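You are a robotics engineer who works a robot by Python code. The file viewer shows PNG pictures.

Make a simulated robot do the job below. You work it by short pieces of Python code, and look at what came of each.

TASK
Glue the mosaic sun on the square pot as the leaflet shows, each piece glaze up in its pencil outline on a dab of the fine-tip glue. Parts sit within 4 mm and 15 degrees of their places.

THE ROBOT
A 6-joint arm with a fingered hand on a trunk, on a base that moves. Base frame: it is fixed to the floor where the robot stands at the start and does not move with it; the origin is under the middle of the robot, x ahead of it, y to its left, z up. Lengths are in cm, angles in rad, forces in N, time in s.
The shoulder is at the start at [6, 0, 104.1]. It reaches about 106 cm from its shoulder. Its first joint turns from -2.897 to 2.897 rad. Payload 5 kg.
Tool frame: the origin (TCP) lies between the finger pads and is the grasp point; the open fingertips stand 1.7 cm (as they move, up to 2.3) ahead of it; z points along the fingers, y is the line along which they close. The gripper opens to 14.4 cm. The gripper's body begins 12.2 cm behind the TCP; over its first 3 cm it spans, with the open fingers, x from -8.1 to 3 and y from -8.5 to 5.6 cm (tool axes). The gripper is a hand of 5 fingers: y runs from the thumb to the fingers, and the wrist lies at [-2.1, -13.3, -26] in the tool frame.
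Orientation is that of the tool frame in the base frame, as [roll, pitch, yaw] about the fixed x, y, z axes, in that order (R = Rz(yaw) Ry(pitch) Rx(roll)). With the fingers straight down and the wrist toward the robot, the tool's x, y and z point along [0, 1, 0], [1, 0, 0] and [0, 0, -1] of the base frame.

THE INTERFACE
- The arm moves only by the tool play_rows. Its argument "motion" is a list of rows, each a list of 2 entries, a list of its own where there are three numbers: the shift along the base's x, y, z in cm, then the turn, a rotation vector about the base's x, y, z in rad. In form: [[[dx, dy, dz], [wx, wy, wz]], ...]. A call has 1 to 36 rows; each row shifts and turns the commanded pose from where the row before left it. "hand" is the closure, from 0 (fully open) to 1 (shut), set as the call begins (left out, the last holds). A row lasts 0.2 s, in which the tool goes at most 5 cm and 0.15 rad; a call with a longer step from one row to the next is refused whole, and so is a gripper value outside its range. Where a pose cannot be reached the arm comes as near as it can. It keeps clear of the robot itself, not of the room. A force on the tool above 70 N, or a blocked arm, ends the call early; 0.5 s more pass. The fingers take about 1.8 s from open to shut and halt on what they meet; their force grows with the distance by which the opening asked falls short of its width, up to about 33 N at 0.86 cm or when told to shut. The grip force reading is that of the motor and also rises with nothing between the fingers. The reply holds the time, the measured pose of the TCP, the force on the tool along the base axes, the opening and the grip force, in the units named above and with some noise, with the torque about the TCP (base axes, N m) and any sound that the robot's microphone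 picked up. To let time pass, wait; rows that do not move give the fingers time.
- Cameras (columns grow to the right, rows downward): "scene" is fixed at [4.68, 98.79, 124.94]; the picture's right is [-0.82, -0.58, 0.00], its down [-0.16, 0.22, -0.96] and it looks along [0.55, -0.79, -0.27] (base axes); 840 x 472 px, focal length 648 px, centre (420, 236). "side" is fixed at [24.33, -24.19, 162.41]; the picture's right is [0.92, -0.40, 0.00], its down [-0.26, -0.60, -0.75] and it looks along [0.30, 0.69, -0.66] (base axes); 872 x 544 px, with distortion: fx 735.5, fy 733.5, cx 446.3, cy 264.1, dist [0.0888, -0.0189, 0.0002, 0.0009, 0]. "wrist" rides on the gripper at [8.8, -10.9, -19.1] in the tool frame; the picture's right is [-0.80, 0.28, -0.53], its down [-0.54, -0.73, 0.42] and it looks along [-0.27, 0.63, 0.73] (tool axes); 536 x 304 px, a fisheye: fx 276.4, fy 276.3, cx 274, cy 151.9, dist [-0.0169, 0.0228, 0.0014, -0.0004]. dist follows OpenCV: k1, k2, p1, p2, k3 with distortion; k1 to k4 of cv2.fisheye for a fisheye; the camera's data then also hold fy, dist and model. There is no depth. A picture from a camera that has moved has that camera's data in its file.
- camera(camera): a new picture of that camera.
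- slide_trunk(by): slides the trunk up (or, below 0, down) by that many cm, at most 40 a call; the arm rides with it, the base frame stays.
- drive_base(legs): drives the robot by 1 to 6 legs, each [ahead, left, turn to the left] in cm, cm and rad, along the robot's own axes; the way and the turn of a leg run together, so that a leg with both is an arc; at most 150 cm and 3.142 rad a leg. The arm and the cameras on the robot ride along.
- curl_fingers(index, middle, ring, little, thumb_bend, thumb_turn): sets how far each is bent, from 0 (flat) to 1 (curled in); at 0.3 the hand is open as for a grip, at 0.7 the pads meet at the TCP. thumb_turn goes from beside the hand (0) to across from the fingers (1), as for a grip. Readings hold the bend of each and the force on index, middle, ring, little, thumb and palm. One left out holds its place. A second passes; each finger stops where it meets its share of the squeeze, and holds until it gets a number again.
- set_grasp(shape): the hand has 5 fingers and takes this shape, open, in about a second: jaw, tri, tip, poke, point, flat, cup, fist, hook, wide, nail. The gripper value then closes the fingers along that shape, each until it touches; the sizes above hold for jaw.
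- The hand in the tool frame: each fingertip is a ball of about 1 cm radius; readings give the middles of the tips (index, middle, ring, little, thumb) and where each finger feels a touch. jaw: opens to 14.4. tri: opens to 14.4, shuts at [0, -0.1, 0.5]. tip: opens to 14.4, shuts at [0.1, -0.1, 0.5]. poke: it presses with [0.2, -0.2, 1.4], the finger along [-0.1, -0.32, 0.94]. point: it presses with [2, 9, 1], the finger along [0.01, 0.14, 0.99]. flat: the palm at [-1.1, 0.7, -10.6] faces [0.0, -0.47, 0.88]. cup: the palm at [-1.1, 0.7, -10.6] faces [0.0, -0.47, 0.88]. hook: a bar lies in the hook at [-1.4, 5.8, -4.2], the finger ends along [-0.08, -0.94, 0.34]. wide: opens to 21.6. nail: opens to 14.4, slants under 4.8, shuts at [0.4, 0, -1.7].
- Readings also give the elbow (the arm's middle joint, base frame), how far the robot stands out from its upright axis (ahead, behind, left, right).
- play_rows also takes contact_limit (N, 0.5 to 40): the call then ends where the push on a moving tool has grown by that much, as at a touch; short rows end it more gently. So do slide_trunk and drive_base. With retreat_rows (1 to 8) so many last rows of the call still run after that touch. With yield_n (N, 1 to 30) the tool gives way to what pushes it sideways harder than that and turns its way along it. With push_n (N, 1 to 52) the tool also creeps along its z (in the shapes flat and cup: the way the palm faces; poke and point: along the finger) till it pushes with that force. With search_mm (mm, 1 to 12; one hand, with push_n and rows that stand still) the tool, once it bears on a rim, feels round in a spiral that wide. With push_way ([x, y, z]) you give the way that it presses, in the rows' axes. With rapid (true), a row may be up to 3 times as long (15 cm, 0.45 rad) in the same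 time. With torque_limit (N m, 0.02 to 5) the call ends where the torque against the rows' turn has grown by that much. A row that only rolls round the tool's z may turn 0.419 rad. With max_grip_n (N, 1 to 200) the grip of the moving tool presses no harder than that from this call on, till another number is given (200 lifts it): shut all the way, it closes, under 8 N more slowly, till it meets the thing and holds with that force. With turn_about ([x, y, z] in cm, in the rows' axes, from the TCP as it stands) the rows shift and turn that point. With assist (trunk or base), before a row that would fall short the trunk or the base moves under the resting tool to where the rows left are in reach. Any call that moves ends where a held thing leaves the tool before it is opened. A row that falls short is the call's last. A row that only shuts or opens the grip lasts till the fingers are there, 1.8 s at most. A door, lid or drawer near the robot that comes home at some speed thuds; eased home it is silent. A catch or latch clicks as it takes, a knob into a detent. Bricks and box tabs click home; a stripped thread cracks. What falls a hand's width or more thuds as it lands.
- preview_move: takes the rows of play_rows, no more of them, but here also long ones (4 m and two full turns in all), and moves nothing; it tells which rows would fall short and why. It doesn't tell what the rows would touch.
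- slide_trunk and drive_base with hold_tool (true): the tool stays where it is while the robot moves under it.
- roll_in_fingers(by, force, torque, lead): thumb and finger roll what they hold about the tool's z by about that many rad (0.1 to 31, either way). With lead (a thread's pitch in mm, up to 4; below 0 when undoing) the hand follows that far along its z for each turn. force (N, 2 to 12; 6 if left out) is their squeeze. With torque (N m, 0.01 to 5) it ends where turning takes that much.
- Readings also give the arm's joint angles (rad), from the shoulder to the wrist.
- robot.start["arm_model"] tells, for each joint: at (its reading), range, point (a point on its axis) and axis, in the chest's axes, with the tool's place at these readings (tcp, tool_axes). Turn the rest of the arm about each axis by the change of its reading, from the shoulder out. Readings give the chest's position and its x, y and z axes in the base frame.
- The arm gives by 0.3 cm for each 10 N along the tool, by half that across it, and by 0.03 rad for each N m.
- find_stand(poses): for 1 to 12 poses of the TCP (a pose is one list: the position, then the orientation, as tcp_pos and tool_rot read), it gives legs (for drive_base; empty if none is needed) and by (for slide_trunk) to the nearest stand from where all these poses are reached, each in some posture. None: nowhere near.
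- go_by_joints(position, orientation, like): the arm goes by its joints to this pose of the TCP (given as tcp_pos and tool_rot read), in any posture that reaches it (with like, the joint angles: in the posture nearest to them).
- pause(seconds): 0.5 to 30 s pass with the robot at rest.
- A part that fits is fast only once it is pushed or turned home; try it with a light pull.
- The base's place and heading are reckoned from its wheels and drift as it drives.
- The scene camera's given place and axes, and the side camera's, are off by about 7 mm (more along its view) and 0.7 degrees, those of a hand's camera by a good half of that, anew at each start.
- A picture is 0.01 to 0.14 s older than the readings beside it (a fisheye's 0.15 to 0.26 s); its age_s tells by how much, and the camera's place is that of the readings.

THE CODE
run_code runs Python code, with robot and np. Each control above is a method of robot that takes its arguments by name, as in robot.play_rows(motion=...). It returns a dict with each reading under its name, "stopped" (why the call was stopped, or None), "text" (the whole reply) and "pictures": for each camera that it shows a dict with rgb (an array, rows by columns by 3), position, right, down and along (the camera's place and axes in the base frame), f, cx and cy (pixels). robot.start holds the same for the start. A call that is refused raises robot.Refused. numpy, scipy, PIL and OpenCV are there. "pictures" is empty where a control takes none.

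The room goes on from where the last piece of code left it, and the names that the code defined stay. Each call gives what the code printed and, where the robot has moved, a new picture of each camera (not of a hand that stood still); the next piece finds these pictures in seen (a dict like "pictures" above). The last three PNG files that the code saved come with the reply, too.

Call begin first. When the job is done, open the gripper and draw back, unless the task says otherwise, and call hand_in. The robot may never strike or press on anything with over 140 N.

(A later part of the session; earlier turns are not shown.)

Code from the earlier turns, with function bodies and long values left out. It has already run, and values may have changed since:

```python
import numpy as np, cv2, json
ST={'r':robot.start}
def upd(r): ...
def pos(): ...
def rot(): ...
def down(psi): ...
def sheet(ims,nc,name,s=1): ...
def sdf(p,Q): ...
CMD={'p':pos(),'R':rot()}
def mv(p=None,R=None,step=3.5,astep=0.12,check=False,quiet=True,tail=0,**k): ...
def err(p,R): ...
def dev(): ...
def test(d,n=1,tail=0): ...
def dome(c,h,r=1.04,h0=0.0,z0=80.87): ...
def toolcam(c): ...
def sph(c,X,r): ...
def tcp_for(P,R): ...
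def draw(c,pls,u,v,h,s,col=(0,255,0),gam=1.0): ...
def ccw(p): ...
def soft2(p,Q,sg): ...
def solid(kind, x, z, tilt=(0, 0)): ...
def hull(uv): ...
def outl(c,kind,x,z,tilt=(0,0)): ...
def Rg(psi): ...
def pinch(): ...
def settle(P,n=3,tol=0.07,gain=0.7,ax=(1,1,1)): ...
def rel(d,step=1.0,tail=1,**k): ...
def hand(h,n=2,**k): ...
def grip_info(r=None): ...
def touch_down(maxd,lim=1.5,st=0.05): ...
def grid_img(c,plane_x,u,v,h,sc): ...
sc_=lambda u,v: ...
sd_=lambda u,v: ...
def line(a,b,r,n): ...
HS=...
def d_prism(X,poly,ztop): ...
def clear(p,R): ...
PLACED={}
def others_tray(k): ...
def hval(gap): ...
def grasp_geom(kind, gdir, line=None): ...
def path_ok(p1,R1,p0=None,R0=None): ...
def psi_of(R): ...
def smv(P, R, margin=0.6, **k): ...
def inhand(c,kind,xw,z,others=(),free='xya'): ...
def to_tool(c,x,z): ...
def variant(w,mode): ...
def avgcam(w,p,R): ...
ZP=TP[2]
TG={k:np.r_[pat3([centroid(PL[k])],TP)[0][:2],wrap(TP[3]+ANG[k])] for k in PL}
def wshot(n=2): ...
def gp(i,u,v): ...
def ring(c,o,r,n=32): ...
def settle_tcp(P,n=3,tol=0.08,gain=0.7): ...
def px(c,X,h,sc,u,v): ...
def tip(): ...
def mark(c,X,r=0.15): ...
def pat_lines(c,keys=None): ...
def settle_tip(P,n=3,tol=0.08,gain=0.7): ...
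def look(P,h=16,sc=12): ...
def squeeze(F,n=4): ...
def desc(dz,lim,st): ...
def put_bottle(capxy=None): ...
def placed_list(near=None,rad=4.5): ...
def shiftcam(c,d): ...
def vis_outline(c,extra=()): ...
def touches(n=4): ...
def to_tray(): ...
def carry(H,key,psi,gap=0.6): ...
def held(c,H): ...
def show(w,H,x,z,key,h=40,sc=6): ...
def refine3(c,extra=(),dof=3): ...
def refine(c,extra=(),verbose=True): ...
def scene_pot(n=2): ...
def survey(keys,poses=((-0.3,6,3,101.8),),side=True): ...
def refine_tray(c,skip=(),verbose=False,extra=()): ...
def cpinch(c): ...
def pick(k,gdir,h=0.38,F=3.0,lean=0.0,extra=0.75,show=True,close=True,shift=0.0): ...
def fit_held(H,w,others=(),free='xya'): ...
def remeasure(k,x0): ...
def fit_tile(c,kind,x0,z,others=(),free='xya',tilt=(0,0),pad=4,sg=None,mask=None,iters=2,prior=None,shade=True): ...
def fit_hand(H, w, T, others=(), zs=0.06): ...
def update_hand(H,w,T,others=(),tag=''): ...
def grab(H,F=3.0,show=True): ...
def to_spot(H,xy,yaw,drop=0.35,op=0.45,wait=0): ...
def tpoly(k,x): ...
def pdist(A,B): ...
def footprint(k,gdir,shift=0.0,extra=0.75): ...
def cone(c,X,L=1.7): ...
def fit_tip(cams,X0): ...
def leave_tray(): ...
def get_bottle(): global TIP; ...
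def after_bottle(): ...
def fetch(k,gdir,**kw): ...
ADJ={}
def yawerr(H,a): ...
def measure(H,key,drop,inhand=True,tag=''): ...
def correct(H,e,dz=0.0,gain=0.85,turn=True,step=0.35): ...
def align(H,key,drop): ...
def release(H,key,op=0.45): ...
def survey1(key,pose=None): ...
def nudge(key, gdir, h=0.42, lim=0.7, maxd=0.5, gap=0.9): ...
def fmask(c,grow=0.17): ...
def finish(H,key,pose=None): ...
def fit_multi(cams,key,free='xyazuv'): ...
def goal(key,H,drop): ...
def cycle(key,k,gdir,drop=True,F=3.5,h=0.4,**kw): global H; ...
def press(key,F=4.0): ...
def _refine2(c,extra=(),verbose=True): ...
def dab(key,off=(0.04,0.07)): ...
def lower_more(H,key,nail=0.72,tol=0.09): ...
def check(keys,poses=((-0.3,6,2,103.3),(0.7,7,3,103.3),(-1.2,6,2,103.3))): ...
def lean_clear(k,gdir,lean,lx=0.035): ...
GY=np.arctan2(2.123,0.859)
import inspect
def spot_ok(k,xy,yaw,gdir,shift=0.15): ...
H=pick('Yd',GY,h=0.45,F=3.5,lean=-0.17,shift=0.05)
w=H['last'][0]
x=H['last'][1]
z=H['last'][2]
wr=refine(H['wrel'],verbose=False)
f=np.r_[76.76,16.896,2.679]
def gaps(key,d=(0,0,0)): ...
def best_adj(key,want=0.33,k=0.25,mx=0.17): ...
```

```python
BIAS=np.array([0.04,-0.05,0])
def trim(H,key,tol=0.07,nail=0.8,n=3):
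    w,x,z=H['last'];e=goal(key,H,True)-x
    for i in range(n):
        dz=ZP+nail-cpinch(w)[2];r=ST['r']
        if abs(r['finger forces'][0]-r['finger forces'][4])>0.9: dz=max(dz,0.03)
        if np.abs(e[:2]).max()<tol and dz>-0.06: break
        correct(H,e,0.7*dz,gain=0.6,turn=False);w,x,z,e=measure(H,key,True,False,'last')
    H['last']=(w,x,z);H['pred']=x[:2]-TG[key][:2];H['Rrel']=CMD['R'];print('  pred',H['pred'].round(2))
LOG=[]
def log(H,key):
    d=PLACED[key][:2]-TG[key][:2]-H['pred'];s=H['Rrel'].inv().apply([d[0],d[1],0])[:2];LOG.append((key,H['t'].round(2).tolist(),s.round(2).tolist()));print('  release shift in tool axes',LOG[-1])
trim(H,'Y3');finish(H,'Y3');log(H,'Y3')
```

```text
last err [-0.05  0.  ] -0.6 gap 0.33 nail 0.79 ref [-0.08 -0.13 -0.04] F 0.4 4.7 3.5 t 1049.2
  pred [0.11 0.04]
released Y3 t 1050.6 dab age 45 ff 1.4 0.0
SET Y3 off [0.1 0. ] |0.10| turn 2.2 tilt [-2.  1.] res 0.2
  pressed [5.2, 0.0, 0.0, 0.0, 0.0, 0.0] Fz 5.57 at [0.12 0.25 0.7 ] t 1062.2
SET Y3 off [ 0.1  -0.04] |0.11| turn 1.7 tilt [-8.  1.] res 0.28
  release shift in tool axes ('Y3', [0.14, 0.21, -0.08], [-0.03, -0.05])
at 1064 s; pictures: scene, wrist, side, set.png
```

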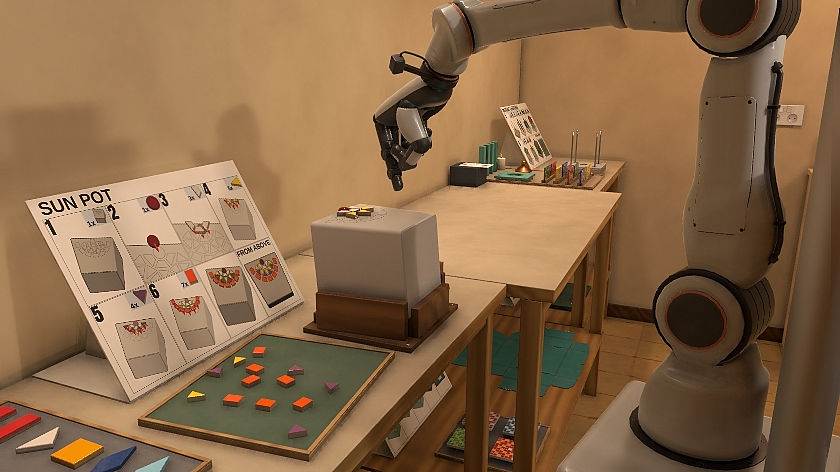

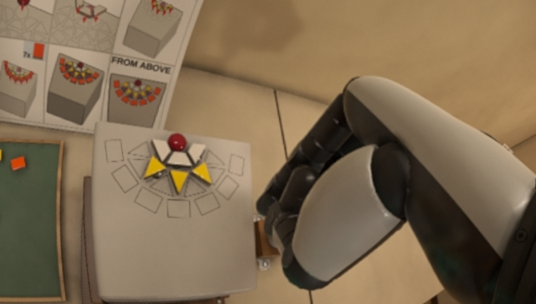

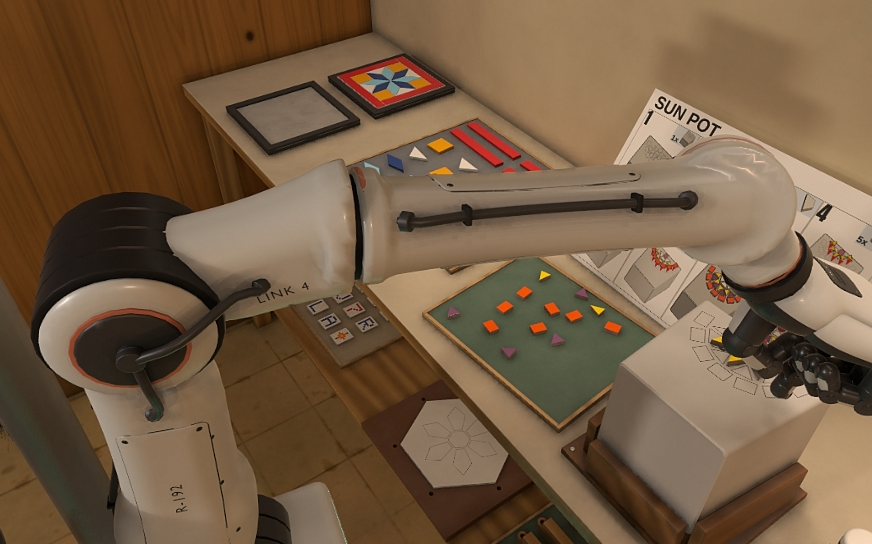

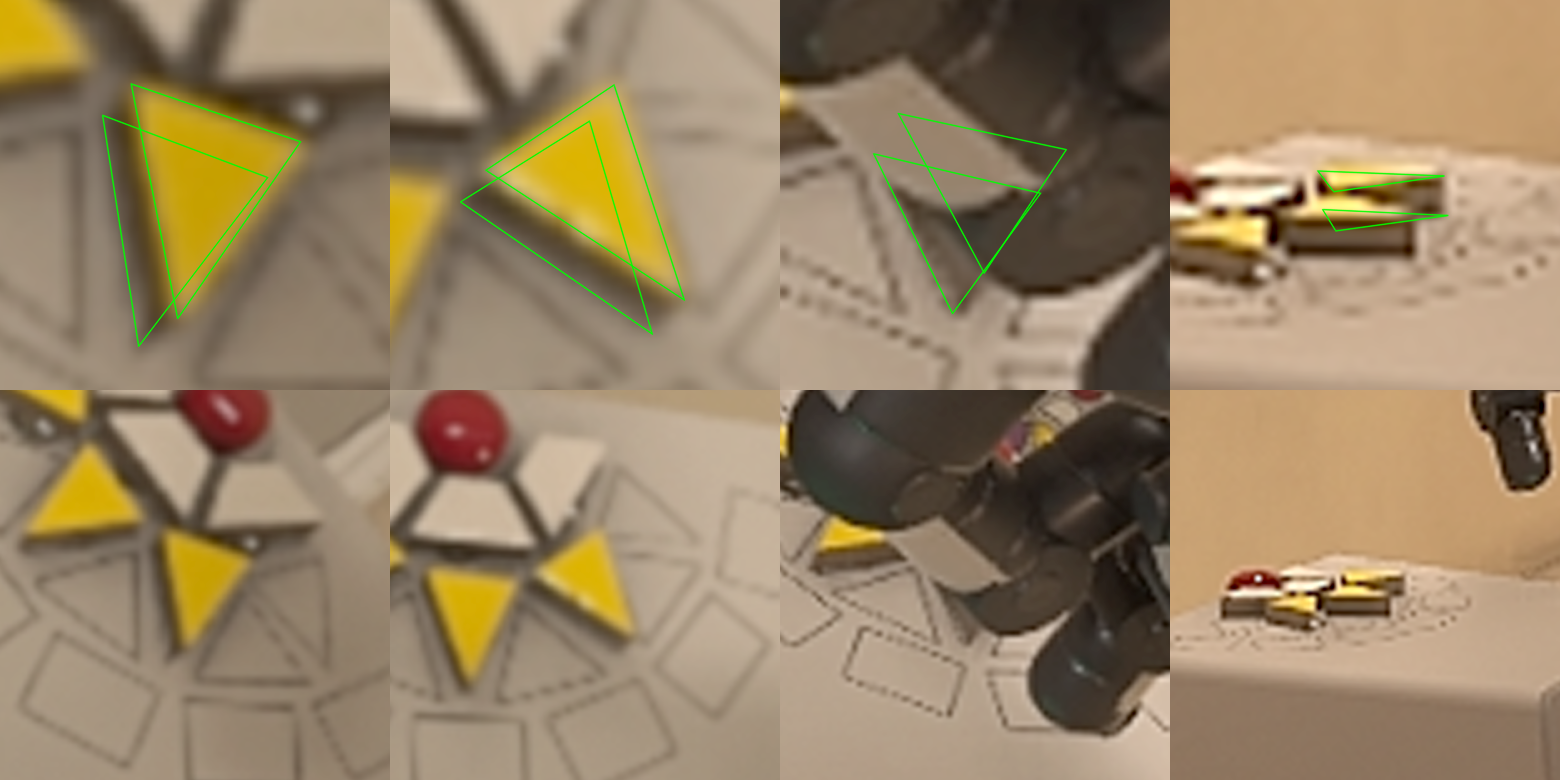

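```python
def goal(key,H,drop):
    b=BIAS.copy()
    if key[0] in 'YP': b[0]=np.clip(0.45*(H['t'][0]-0.2),-0.06,0.13)
    return TG[key]+ADJ.get(key,0)-np.r_[CMD['R'].apply(b)[:2],0]
BIAS=np.array([0.0,-0.06,0])
def poke_test(key,fdir,slide=0.0,lim=1.2,over=0.3):
    # light sideways push with the fingertip (shape poke) on the face whose outward normal is fdir (piece frame)
    x=PLACED[key];a=x[2]+fdir;n=np.array([np.cos(a),np.sin(a)]);t=np.array([-n[1],n[0]]);p=tpoly(key,x)
    d=(p@n).max();f=p[p@n>d-0.1].mean(0);xy=f+n*(0.9+0.35)+t*slide
    print('room',{j:round(float(sdf(ccw(tpoly(j,PLACED[j])),xy[None]).max()),2) for j in PLACED if np.linalg.norm(PLACED[j][:2]-xy)<3.2})
    R=down(-0.1);mv(np.r_[CMD['p'][:2],max(CMD['p'][2],ZP+4.3)],step=2)
    C=np.array(ST['r']['fingertips'][0]);mv(np.r_[xy,ZP+3.0]-R.apply(C),R,step=3,tail=1);C=np.array(ST['r']['fingertips'][0])
    w=wshot(1);X=w['tcp']+w['R'].apply(C);rel(np.r_[0.85*(xy-X[:2]),ZP+1.3-X[2]],step=0.4)
    print('start ff',ST['r']['finger forces'],(pos()+rot().apply(C)-np.r_[xy,ZP]).round(2))
    for i in range(int((0.35+over)/0.05)):
        r=rel(np.r_[-0.05*n,0],tail=1);tt=r.get('touch',[None])[0]
        print('  ',round(0.05*(i+1),2),r['finger forces'][0],None if tt is None else (pos()+rot().apply(tt)-np.r_[f,ZP]).round(2),r['force'])
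        if r['finger forces'][0]>lim: break
    rel(np.r_[0.3*n,0]);rel([0,0,2.0],step=0.7,tail=0)
    return survey1(key,(-0.3,6,2,103.3))
old=PLACED['Y3'].copy()
poke_test('Y3',GY,slide=-0.35)
print(PLACED['Y3']-old)
```

```text
room {'Y3': 1.25}
start ff [0.1, 0.0, 0.0, 0.1, 0.1, 0.0] [ 0.03 -0.05  1.38]
   0.05 0.0 None [0.0, -0.4, 0.1]
   0.1 0.0 None [0.6, 0.3, 0.8]
   0.15 0.1 None [-0.3, -0.4, 0.6]
   0.2 0.0 None [0.2, 0.0, 1.2]
   0.25 0.0 None [0.1, 0.8, 0.3]
   0.3 0.0 None [0.7, -0.4, -0.4]
   0.35 0.0 None [-0.6, 0.7, 0.1]
   0.4 0.1 None [-0.9, 0.8, 0.2]
   0.45 0.1 None [0.3, -0.3, -0.5]
   0.5 0.0 None [-0.2, 1.0, 0.1]
   0.55 0.1 None [0.2, -0.4, 0.0]
   0.6 0.3 None [1.2, -0.4, -0.7]
SET Y3 off [ 0.11 -0.04] |0.12| turn 1.5 tilt [-9. -0.] res 0.29
[ 0.01  -0.02  -0.003]
at 1076 s; pictures: scene, wrist, side
```

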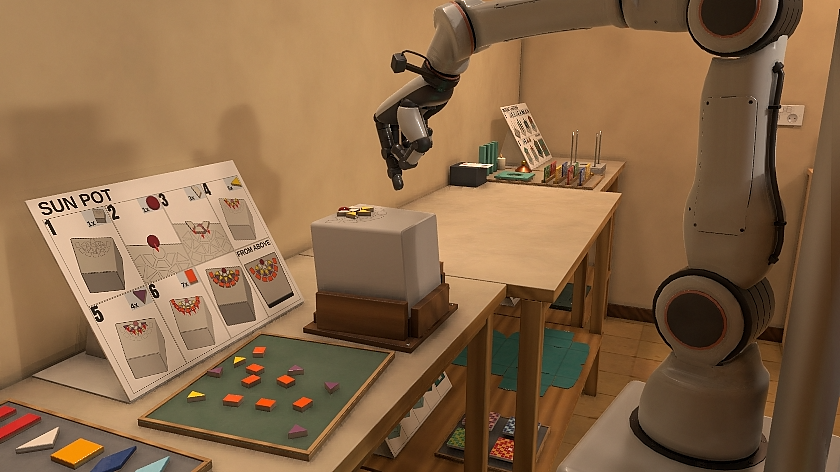

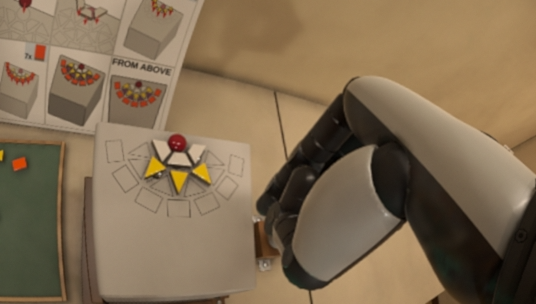

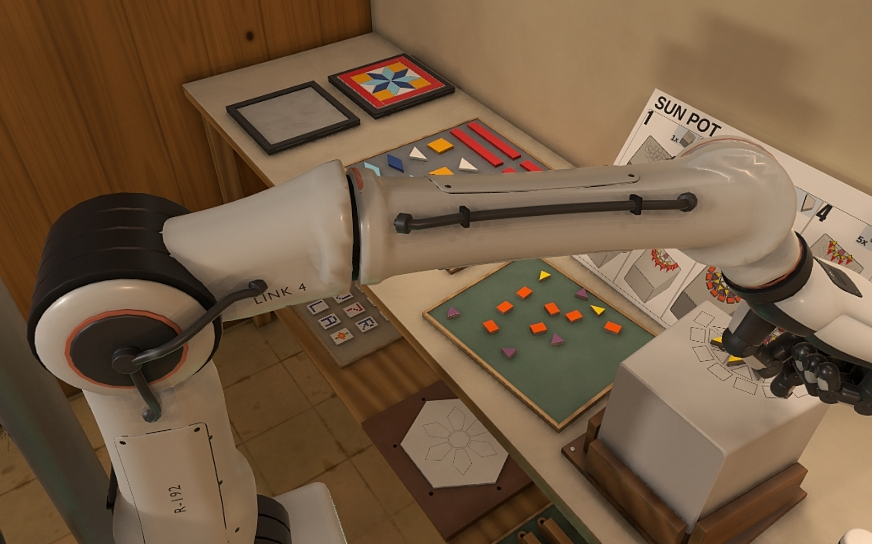

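```python
src=inspect.getsource(poke_test).replace("ZP+1.3-X[2]","ZP+1.15-X[2]").replace("xy=f+n*(0.9+0.35)","xy=f+n*(0.8+0.35)")
exec(src)
poke_test('Y3',GY,slide=-0.35,over=0.4,lim=1.0)
print(PLACED['Y3']-old)
```

```text
room {'Y3': 1.15}
start ff [0.3, 0.0, 0.0, 0.1, 0.0, 0.0] [-0.    0.07  1.11]
   0.05 0.7 [ 0.65 -0.75 -0.03] [1.1, 0.3, 0.4]
   0.1 0.0 None [0.3, 0.8, -0.1]
   0.15 1.5 [ 0.55 -0.73  0.2 ] [0.1, -0.5, 2.6]
SET Y3 off [ 0.1  -0.03] |0.10| turn 1.6 tilt [-6. -3.] res 0.26
[-0.004 -0.012 -0.   ]
at 1083 s; pictures: scene, wrist, side
```

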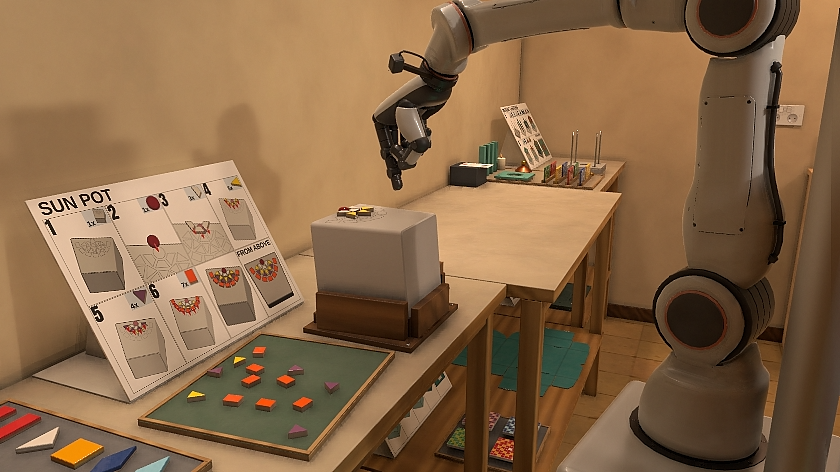

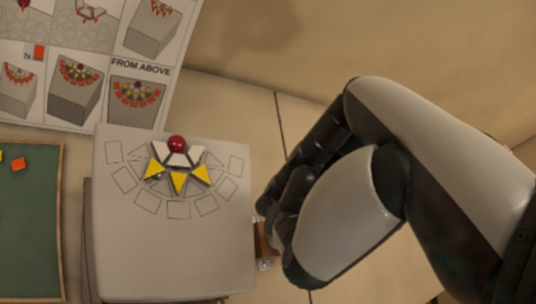

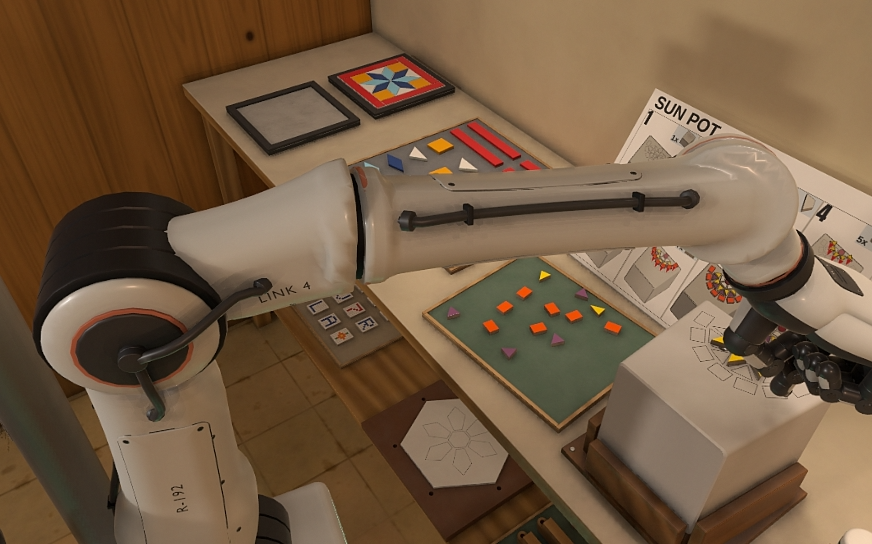

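```python
def poke_test(key,fdir,slide=0.0,lim=1.0,over=0.45,hh=1.32):
    x=PLACED[key];a=x[2]+fdir;n=np.array([np.cos(a),np.sin(a)]);t=np.array([-n[1],n[0]]);p=tpoly(key,x)
    d=(p@n).max();f=p[p@n>d-0.1].mean(0);xy=f+n*1.05+t*slide
    R=down(-0.1);mv(np.r_[CMD['p'][:2],max(CMD['p'][2],ZP+4.3)],step=2)
    C=np.array(ST['r']['fingertips'][0]);mv(np.r_[xy,ZP+3.0]-R.apply(C),R,step=3,tail=1);C=np.array(ST['r']['fingertips'][0])
    w=wshot(1);X=w['tcp']+w['R'].apply(C);rel(np.r_[0.85*(xy-X[:2]),ZP+hh-X[2]],step=0.4)
    print('start ff',ST['r']['finger forces'],(pos()+rot().apply(C)-np.r_[xy,ZP]).round(2))
    for i in range(int((0.3+over)/0.06)):
        r=rel(np.r_[-0.06*n,0],tail=1);tt=r.get('touch',[None])[0];c=None if tt is None else (pos()+rot().apply(tt)-np.r_[f,ZP]).round(2)
        print('  ',round(0.06*(i+1),2),r['finger forces'][0],c,r['force'])
        if r['finger forces'][0]>lim: break
    rel(np.r_[0.3*n,0.1]);rel([0,0,2.0],step=0.7,tail=0)
    return survey1(key,(-0.3,6,2,103.3))
poke_test('Y3',GY,slide=-0.35)
print(PLACED['Y3']-old)
```

```text
start ff [0.1, 0.0, 0.0, 0.1, 0.0, 0.1] [-0.07 -0.04  1.25]
   0.06 0.0 None [0.5, -0.9, -0.1]
   0.12 0.0 None [1.4, 0.4, 0.2]
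   0.18 0.1 None [-0.6, 0.3, 0.2]
   0.24 0.9 [-0.29 -0.32  0.73] [0.4, 0.5, 0.9]
   0.3 1.6 [ 0.45 -0.62  0.18] [-1.0, -0.3, 1.7]
SET Y3 off [ 0.11 -0.03] |0.11| turn 1.8 tilt [-5. -3.] res 0.27
[ 0.005 -0.017  0.002]
at 1092 s; pictures: scene, wrist, side
```

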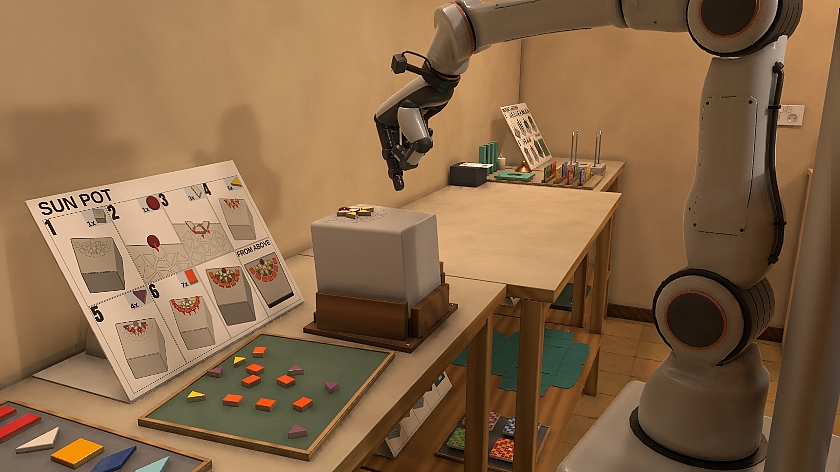

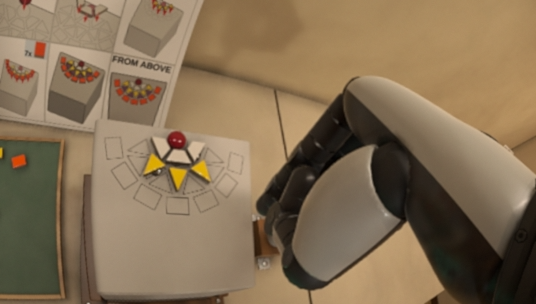

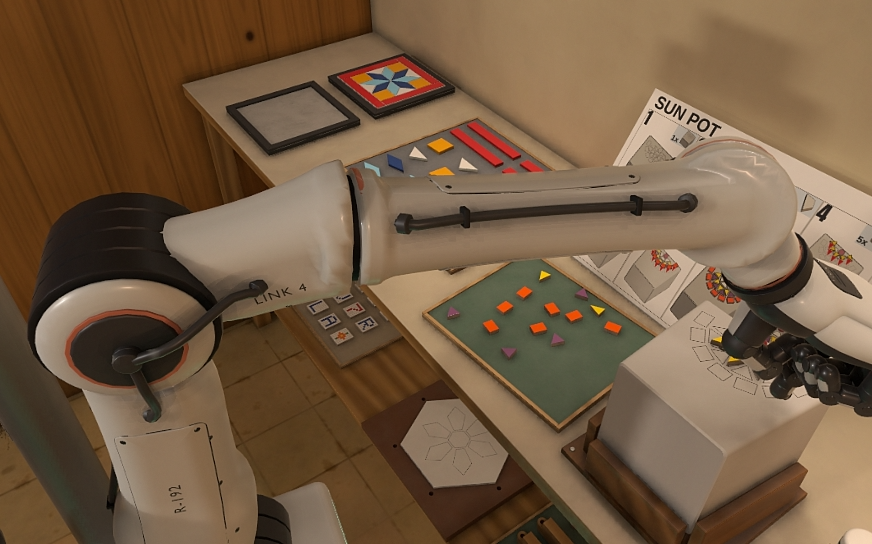

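```python
for k in ('Yb','Yc'):
    for g,n in ((np.pi,'pi'),(GY,'GY'),(-GY,'-GY'),(0,'0'),(GY+np.pi,'GY+pi'),(np.pi-GY,'pi-GY')):
        print(k,n,footprint(k,g,0.1))
# thumb underside profile from the hand model
print(HS.round(1)[HS[:,2]>-6])
```

```text
Yb pi (31, (-1.48, 'Oa'), array([17.9, 18.6,  2.7]))
Yb GY (-81, (3.28, 'Od'), array([20.6, 18.5,  5.9]))
Yb -GY (143, (0.89, 'Pa'), array([11. , 14.9,  2.9]))
Yb 0 (-149, (0.49, 'Oa'), array([24.7, 22.6,  1.9]))
Yb GY+pi (99, (0.66, 'Pa'), array([10.3, 17. ,  3. ]))
Yb pi-GY (-37, (2.76, 'Oa'), array([20.2, 17.8,  3.6]))
Yc pi (-64, (-0.39, 'Pa'), array([10.4,  8.6,  4.5]))
Yc GY (-176, (0.1, 'Oe'), array([12.3, 13.5, -0.4]))
Yc -GY (48, (0.41, 'Og'), array([4.9, 9.6, 1.2]))
Yc 0 (116, (-0.3, 'Og'), array([2.1, 9.1, 2.4]))
Yc GY+pi (4, (-1.07, 'Oe'), array([9.1, 8.9, 0.4]))
Yc pi-GY (-132, (0.49, 'Og'), array([12.1,  9.6, -0.3]))
[[ 0.4  2.2 -1.6  1.1]
 [ 0.4  3.4 -1.9  1.1]
 [ 0.3  4.7 -2.2  1.1]
 [ 0.3  4.7 -2.2  1.3]
 [ 0.4  5.8 -3.2  1.3]
 [ 0.5  6.8 -4.3  1.3]
 [ 0.5  6.8 -4.3  1.4]
 [ 0.3 -2.2 -1.8  1.2]
 [ 0.2 -3.8 -2.   1.2]
 [ 0.2 -5.4 -2.2  1.2]
 [ 0.2 -5.6 -2.2  1.6]
 [ 0.4 -5.8 -4.4  1.6]
 [-1.4  5.2 -4.8  1.3]
 [-1.4  5.2 -4.8  1.2]
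 [-1.4  2.8 -4.6  1.2]
 [-1.4  0.5 -4.3  1.2]
 [-1.4  0.5 -4.3  1.1]
 [-3.7  5.2 -4.8  1.3]
 [-3.7  5.2 -4.8  1.2]
 [-3.7  2.8 -4.6  1.2]
 [-3.7  0.5 -4.3  1.2]
 [-3.7  0.5 -4.3  1.1]
 [-5.8  2.2 -5.8  1.2]
 [-5.5  0.3 -5.5  1.2]
 [-5.5  0.3 -5.5  1.1]]
at 1092 s; pictures: none, as the robot has not moved
```

```python
ADJ['Y0']=np.array([0.12,0.01,0])
cycle('Y0','Yc',np.pi,True,F=3.5,h=0.47,shift=0.2)
```

```text
footprint (-64, (-0.49, 'Pa'), array([10.5,  8.6,  4.4]))
tip [0.26 0.15 8.63] [2.6, 3.6, 0.0, 0.0, 5.7, 0.0] 2.89 t 1105.5
dab Y0 tip at [ 0.01 -0.04 -0.21] [0.01, 0.11, -0.42] t 1115.1
cap err [-0.166  0.102]
  in to 90.2 [0.3, -0.2, 0.2] [-0.02, 0.0, 0.02] True
  open 5.39 [0.0, 0.0, 0.1, 0.1, 0.1, 0.1]
Yc psi -64 hover fit [ 0.04 -0.07 -0.01] 0.17 w 2.03
  low fit 3 [-0.09 -0.07 -0.04] 0.16 off [-0.01  0.04 -0.06] h 0.4 ff [0.0, 0.0, 0.0, 0.0, 0.1, 0.0]
 t 1143.3 pinch [78.46 41.99 81.3 ] w 1.44 ff 2.9 2.7 tips [0.39, 1.52, -1.61] [0.34, -2.0, -1.83] touch [[-0.03, 1.02, -0.8], [0.32, -1.17, -0.67]] F [0.03, 0.26, 0.62] None
  closed fit [-0.07 -0.02 -0.15] 0.16 tool [ 0.1   0.25 -0.12] turn in grip -9
  lifted in hand [ 0.15  0.2  -0.16] turn -6 tilt [1. 0.] res 0.15 [-0.04  0.01] T [[0.03, 0.88, -0.81], [0.32, -1.18, -0.7]]
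place psi -54
  high in hand [ 0.17  0.25 -0.16] turn -9 tilt [-2. -1.] res 0.13 [0.02 0.06] T [[0.19, 1.02, -0.73], [0.42, -1.18, -0.71]]
  high err [-0.33  0.49] 2.1 gap 1.87 nail 2.26 ref [ 0.02 -0.1   0.  ] F 0.16 2.7 2.6 t 1150.8
  mid in hand [ 0.16  0.21 -0.18] turn -8 tilt [-0.  1.] res 0.13 [0.02 0.08] T [[0.19, 0.97, -0.69], [0.42, -1.21, -0.71]]
  mid err [-0.01  0.02] 1.3 gap 1.02 nail 1.4 ref [ 0.04 -0.04  0.  ] F 0.71 2.7 2.6 t 1152.3
  low in hand [ 0.15  0.25 -0.17] turn -10 tilt [ 2. -1.] res 0.11 [0.01 0.03] T [[0.21, 1.01, -0.73], [0.41, -1.18, -0.69]]
  low err [ 0.02 -0.05] 3.2 gap 0.49 nail 0.87 ref [0.03 0.01 0.  ] F -0.1 2.7 2.5 t 1154.0
  low err [-0.12  0.08] 3.2 gap 0.36 nail 0.74 ref [0. 0. 0.] F -0.7 2.7 2.6 t 1154.5
  low err [0.06 0.02] 3.2 gap 0.46 nail 0.84 ref [-0.01  0.06  0.  ] F -0.9 2.7 2.5 t 1155.3
at 1155 s; pictures: scene, wrist, side, pick.png, align.png
```

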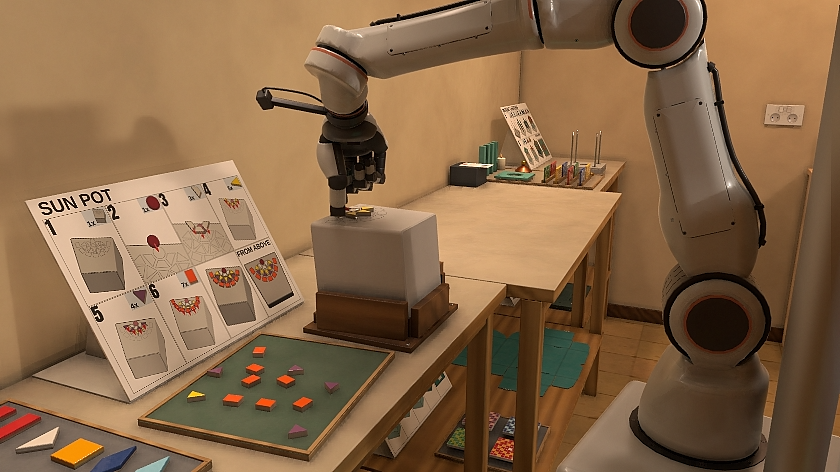

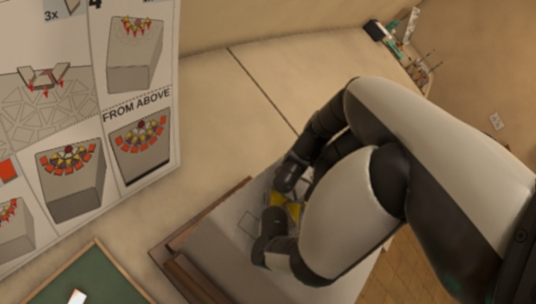

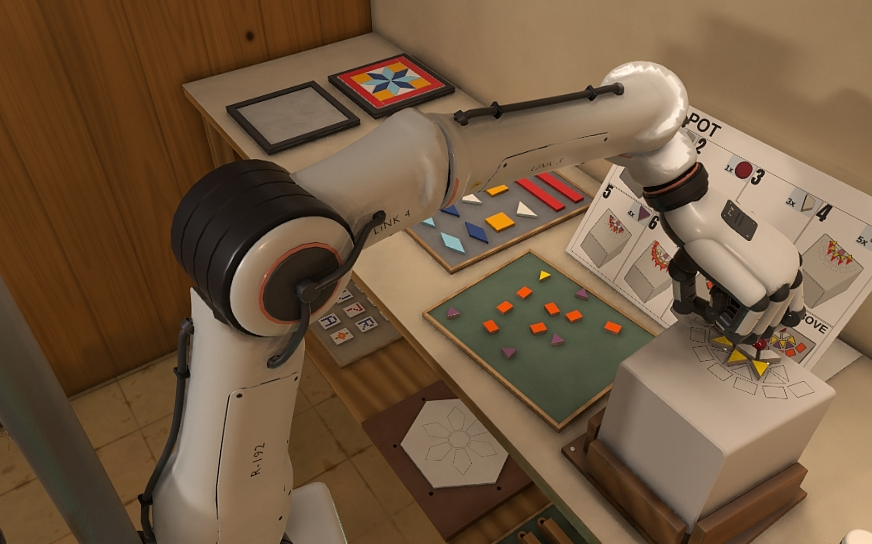

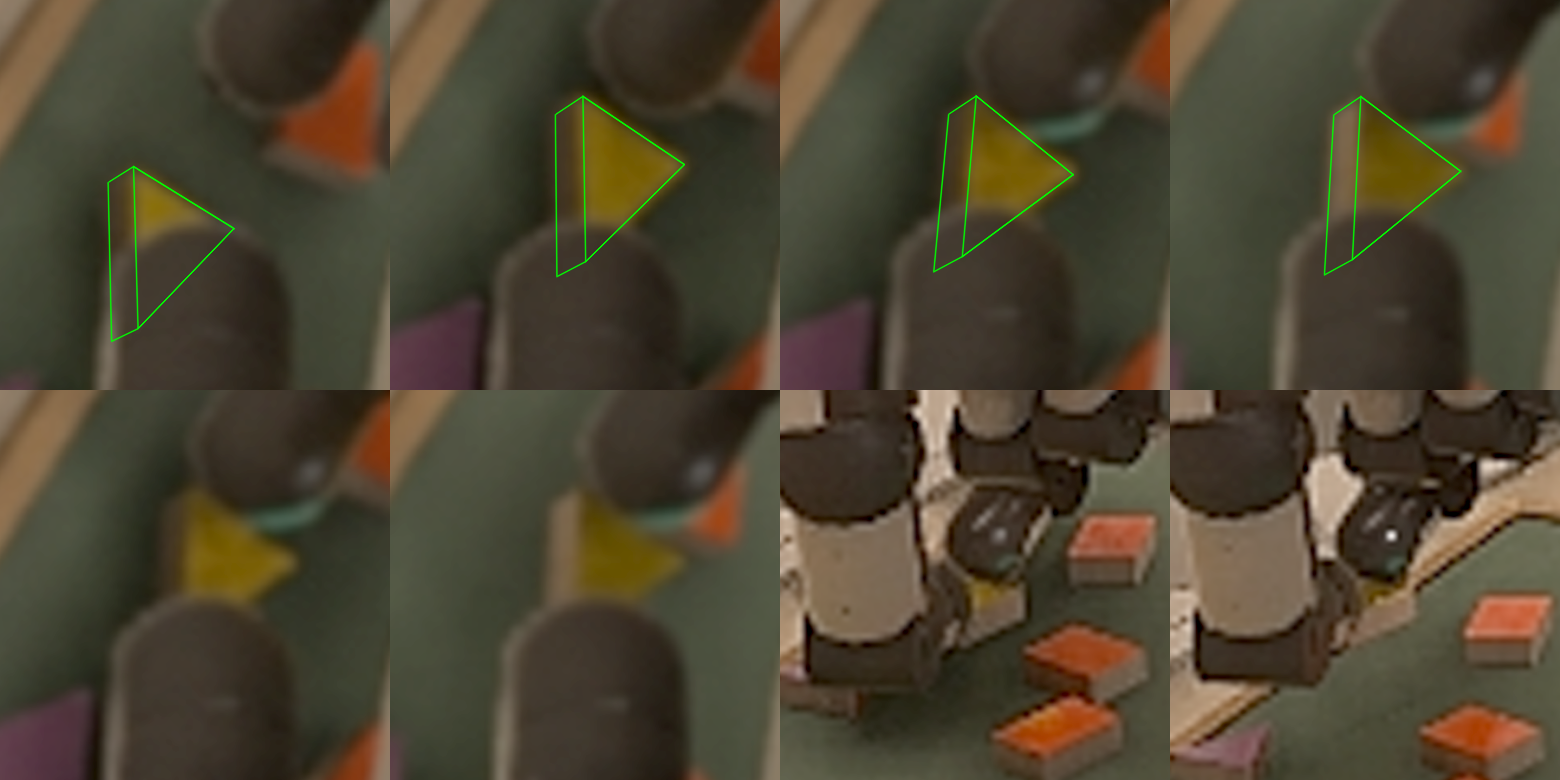

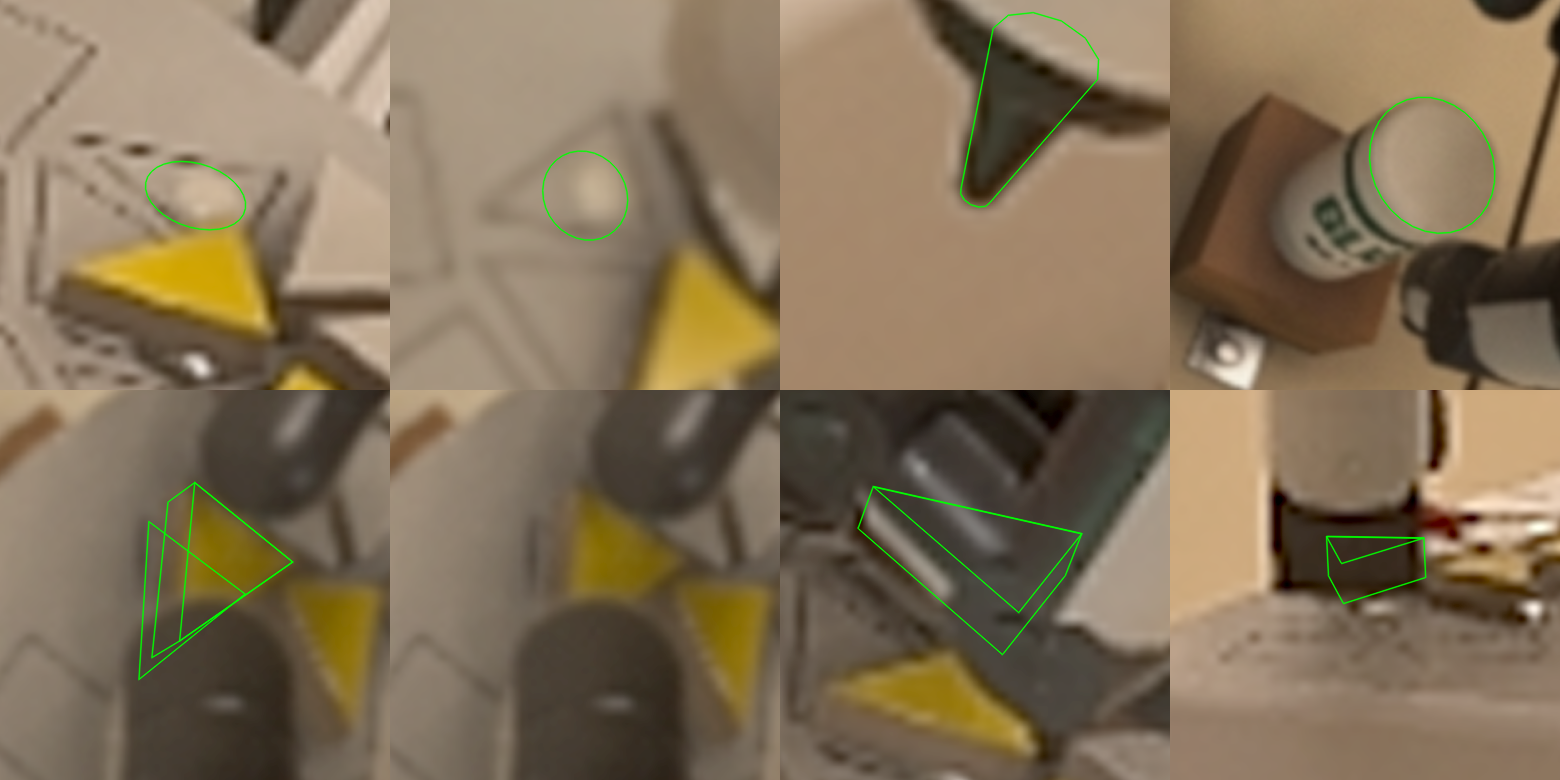

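```python
trim(H,'Y0',nail=0.75,n=2);finish(H,'Y0');log(H,'Y0')
```

```text
last err [ 0.05 -0.04] 3.2 gap 0.46 nail 0.84 ref [0.   0.11 0.  ] F -0.4 2.6 2.5 t 1155.8
  last err [ 0.01 -0.03] 3.2 gap 0.33 nail 0.7 ref [-0.01 -0.03  0.  ] F 0.5 2.7 2.6 t 1156.3
  pred [0.16 0.  ]
released Y0 t 1157.5 dab age 42 ff 0.4 0.0
SET Y0 off [0.1  0.06] |0.12| turn -1.9 tilt [ 2. -2.] res 0.19
  pressed [6.4, 0.0, 0.1, 0.0, 0.1, 0.1] Fz 5.73 at [ 0.63 -0.09  0.77] t 1168.8
SET Y0 off [0.15 0.06] |0.16| turn -1.6 tilt [ 6. -2.] res 0.23
  release shift in tool axes ('Y0', [0.15, 0.25, -0.17], [0.0, -0.06])
at 1171 s; pictures: scene, wrist, side, set.png
```

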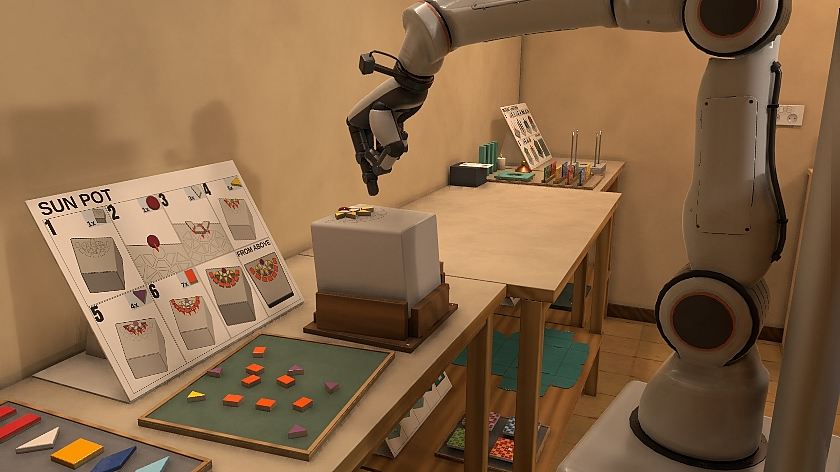

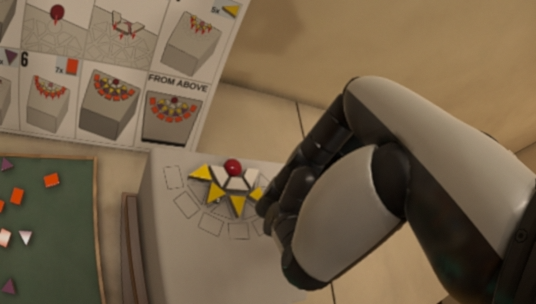

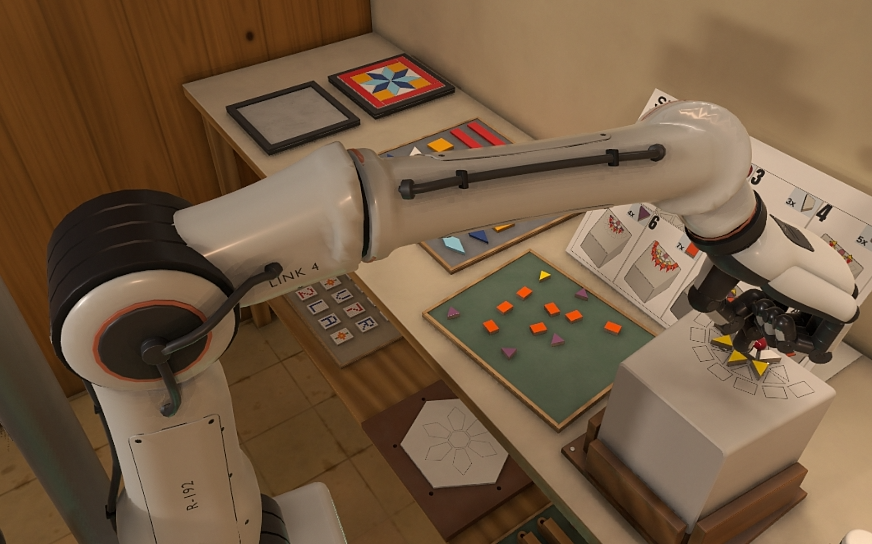

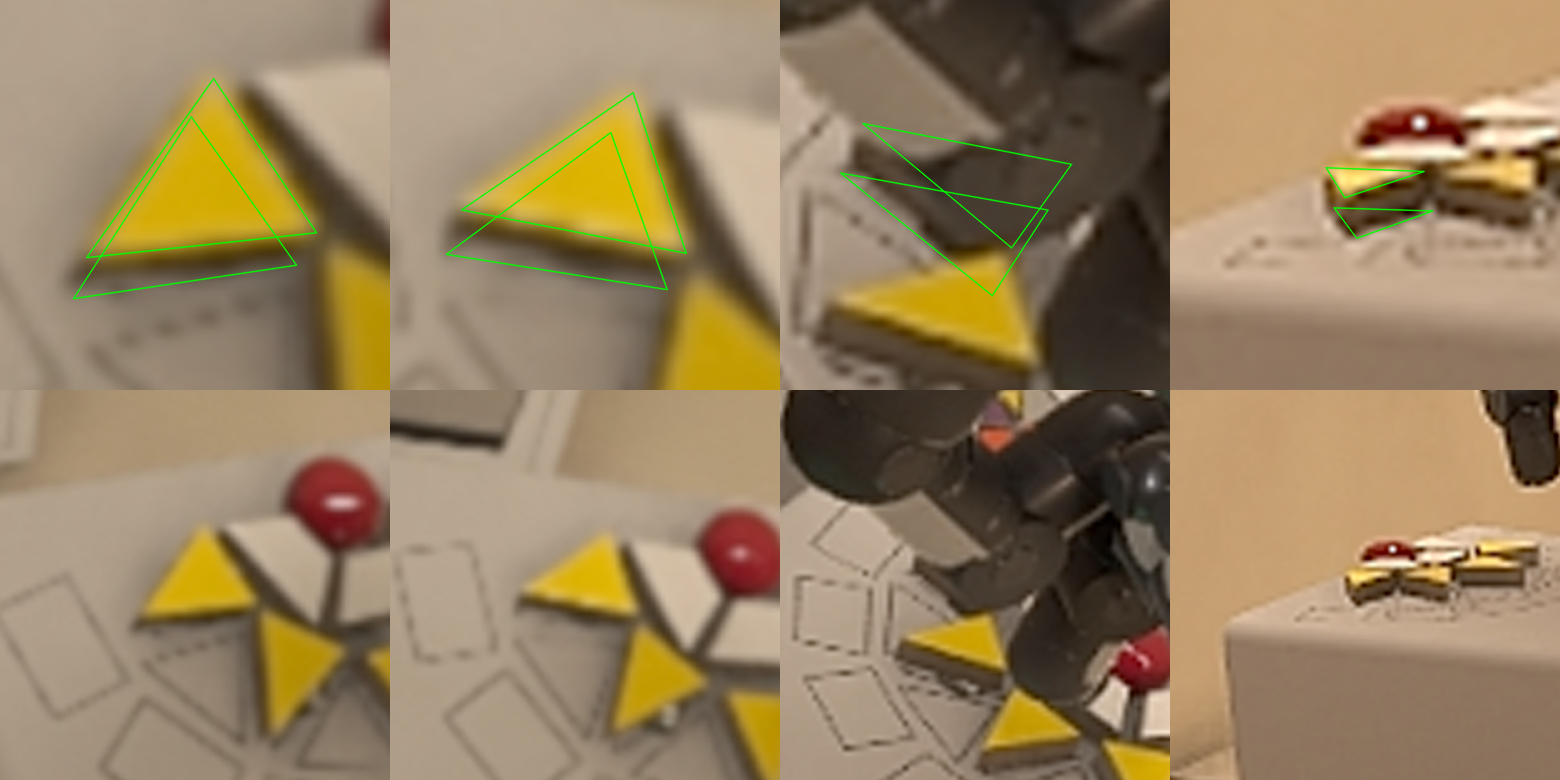

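```python
def to_tray(a=-0.3):
    mv(np.r_[CMD['p'][:2],max(CMD['p'][2],104.5)],step=2)
    mv([67,44,104.5],Rg(a),step=4.5,astep=0.14,check=True);upd(robot.set_grasp(shape='nail'));hand(0.85,n=2)
for xy in [(65.5,34.5),(66,33.8),(66,54),(71,55)]:
    for y in (200,215,235): print(xy,y,spot_ok('Yb',xy,np.radians(y),GY)[:2],spot_ok('Yb',xy,np.radians(y),np.pi-GY)[:2],spot_ok('Yb',xy,np.radians(y),np.pi))
to_tray(-0.6)
H=pick('Yb',np.pi-GY,h=0.42,F=3.5,shift=0.05);print(H['ok'])
```

```text
(65.5, 34.5) 200 (-92, (0.54, 'Of')) (-48, (-0.36, 'Pc')) (20, (1.63, 'Pb'), array([ 6.2,  4.6, 13.2]))
(65.5, 34.5) 215 (-77, (0.45, 'Pc')) (-33, (-0.25, 'Pc')) (35, (1.14, 'Pb'), array([ 5.6,  5.5, 13.7]))
(65.5, 34.5) 235 (-57, (-0.76, 'Pc')) (-13, (1.23, 'Pc')) (55, (1.37, 'Pb'), array([ 3. ,  6.2, 13.5]))
(66, 33.8) 200 (-92, (0.73, 'Pb')) (-48, (0.49, 'Pc')) (20, (2.26, 'Pb'), array([ 5.3,  3.7, 12.9]))
(66, 33.8) 215 (-77, (0.7, 'Pc')) (-33, (0.61, 'Pc')) (35, (1.74, 'Pb'), array([ 4.8,  4.7, 13.4]))
(66, 33.8) 235 (-57, (0.1, 'Pc')) (-13, (1.78, 'Pc')) (55, (1.66, 'Pb'), array([ 2.2,  5.4, 13.2]))
(66, 54) 200 (-92, (1.64, 'Oa')) (-48, (1.35, 'Oa')) (20, (2.43, 'Pd'), array([24.6, 22.7,  9.4]))
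(66, 54) 215 (-77, (1.69, 'Oa')) (-33, (1.64, 'Oa')) (35, (2.36, 'Pd'), array([21.6, 22.7,  9.9]))
(66, 54) 235 (-57, (1.88, 'Oa')) (-13, (2.35, 'Oa')) (55, (0.68, 'Ob'), array([17.5, 21.5,  9.8]))
(71, 55) 200 (-92, (1.41, 'Oa')) (-48, (2.87, 'Oa')) (20, (2.95, 'Ob'), array([24.1, 22.5,  5. ]))
(71, 55) 215 (-77, (1.28, 'Oa')) (-33, (3.47, 'Oa')) (35, (1.35, 'Ob'), array([20.9, 22.1,  5.4]))
(71, 55) 235 (-57, (2.39, 'Oa')) (-13, (3.86, 'Oa')) (55, (-0.25, 'Oa'), array([17. , 21.1,  5.3]))
Yb psi -37 hover fit [0.06 0.03 0.01] 0.18 w 1.67
  low fit 0 [ 0.04 -0.13  0.  ] 0.18 off [ 0.06 -0.03  0.06] h 0.48 ff [0.0, 0.0, 0.1, 0.1, 0.0, 0.1]
 t 1184.0 pinch [74.97 51.81 81.36] w 0.77 ff 3.0 2.9 tips [0.37, 1.47, -1.52] [0.28, -1.56, -1.75] touch [[0.79, 0.67, -0.65], [0.69, -0.9, -0.73]] F [0.15, 0.18, 0.49] None
  closed fit [ 0.15 -0.16  0.16] 0.12 tool [ 0.16 -0.23 -0.06] turn in grip 9
  lifted in hand [ 0.22 -0.33 -0.05] turn 7 tilt [-3.  0.] res 0.1 [0.06 0.04] T [[0.69, 0.82, -0.65], [0.56, -0.91, -0.68]]
True
at 1186 s; pictures: scene, wrist, side, pick.png
```

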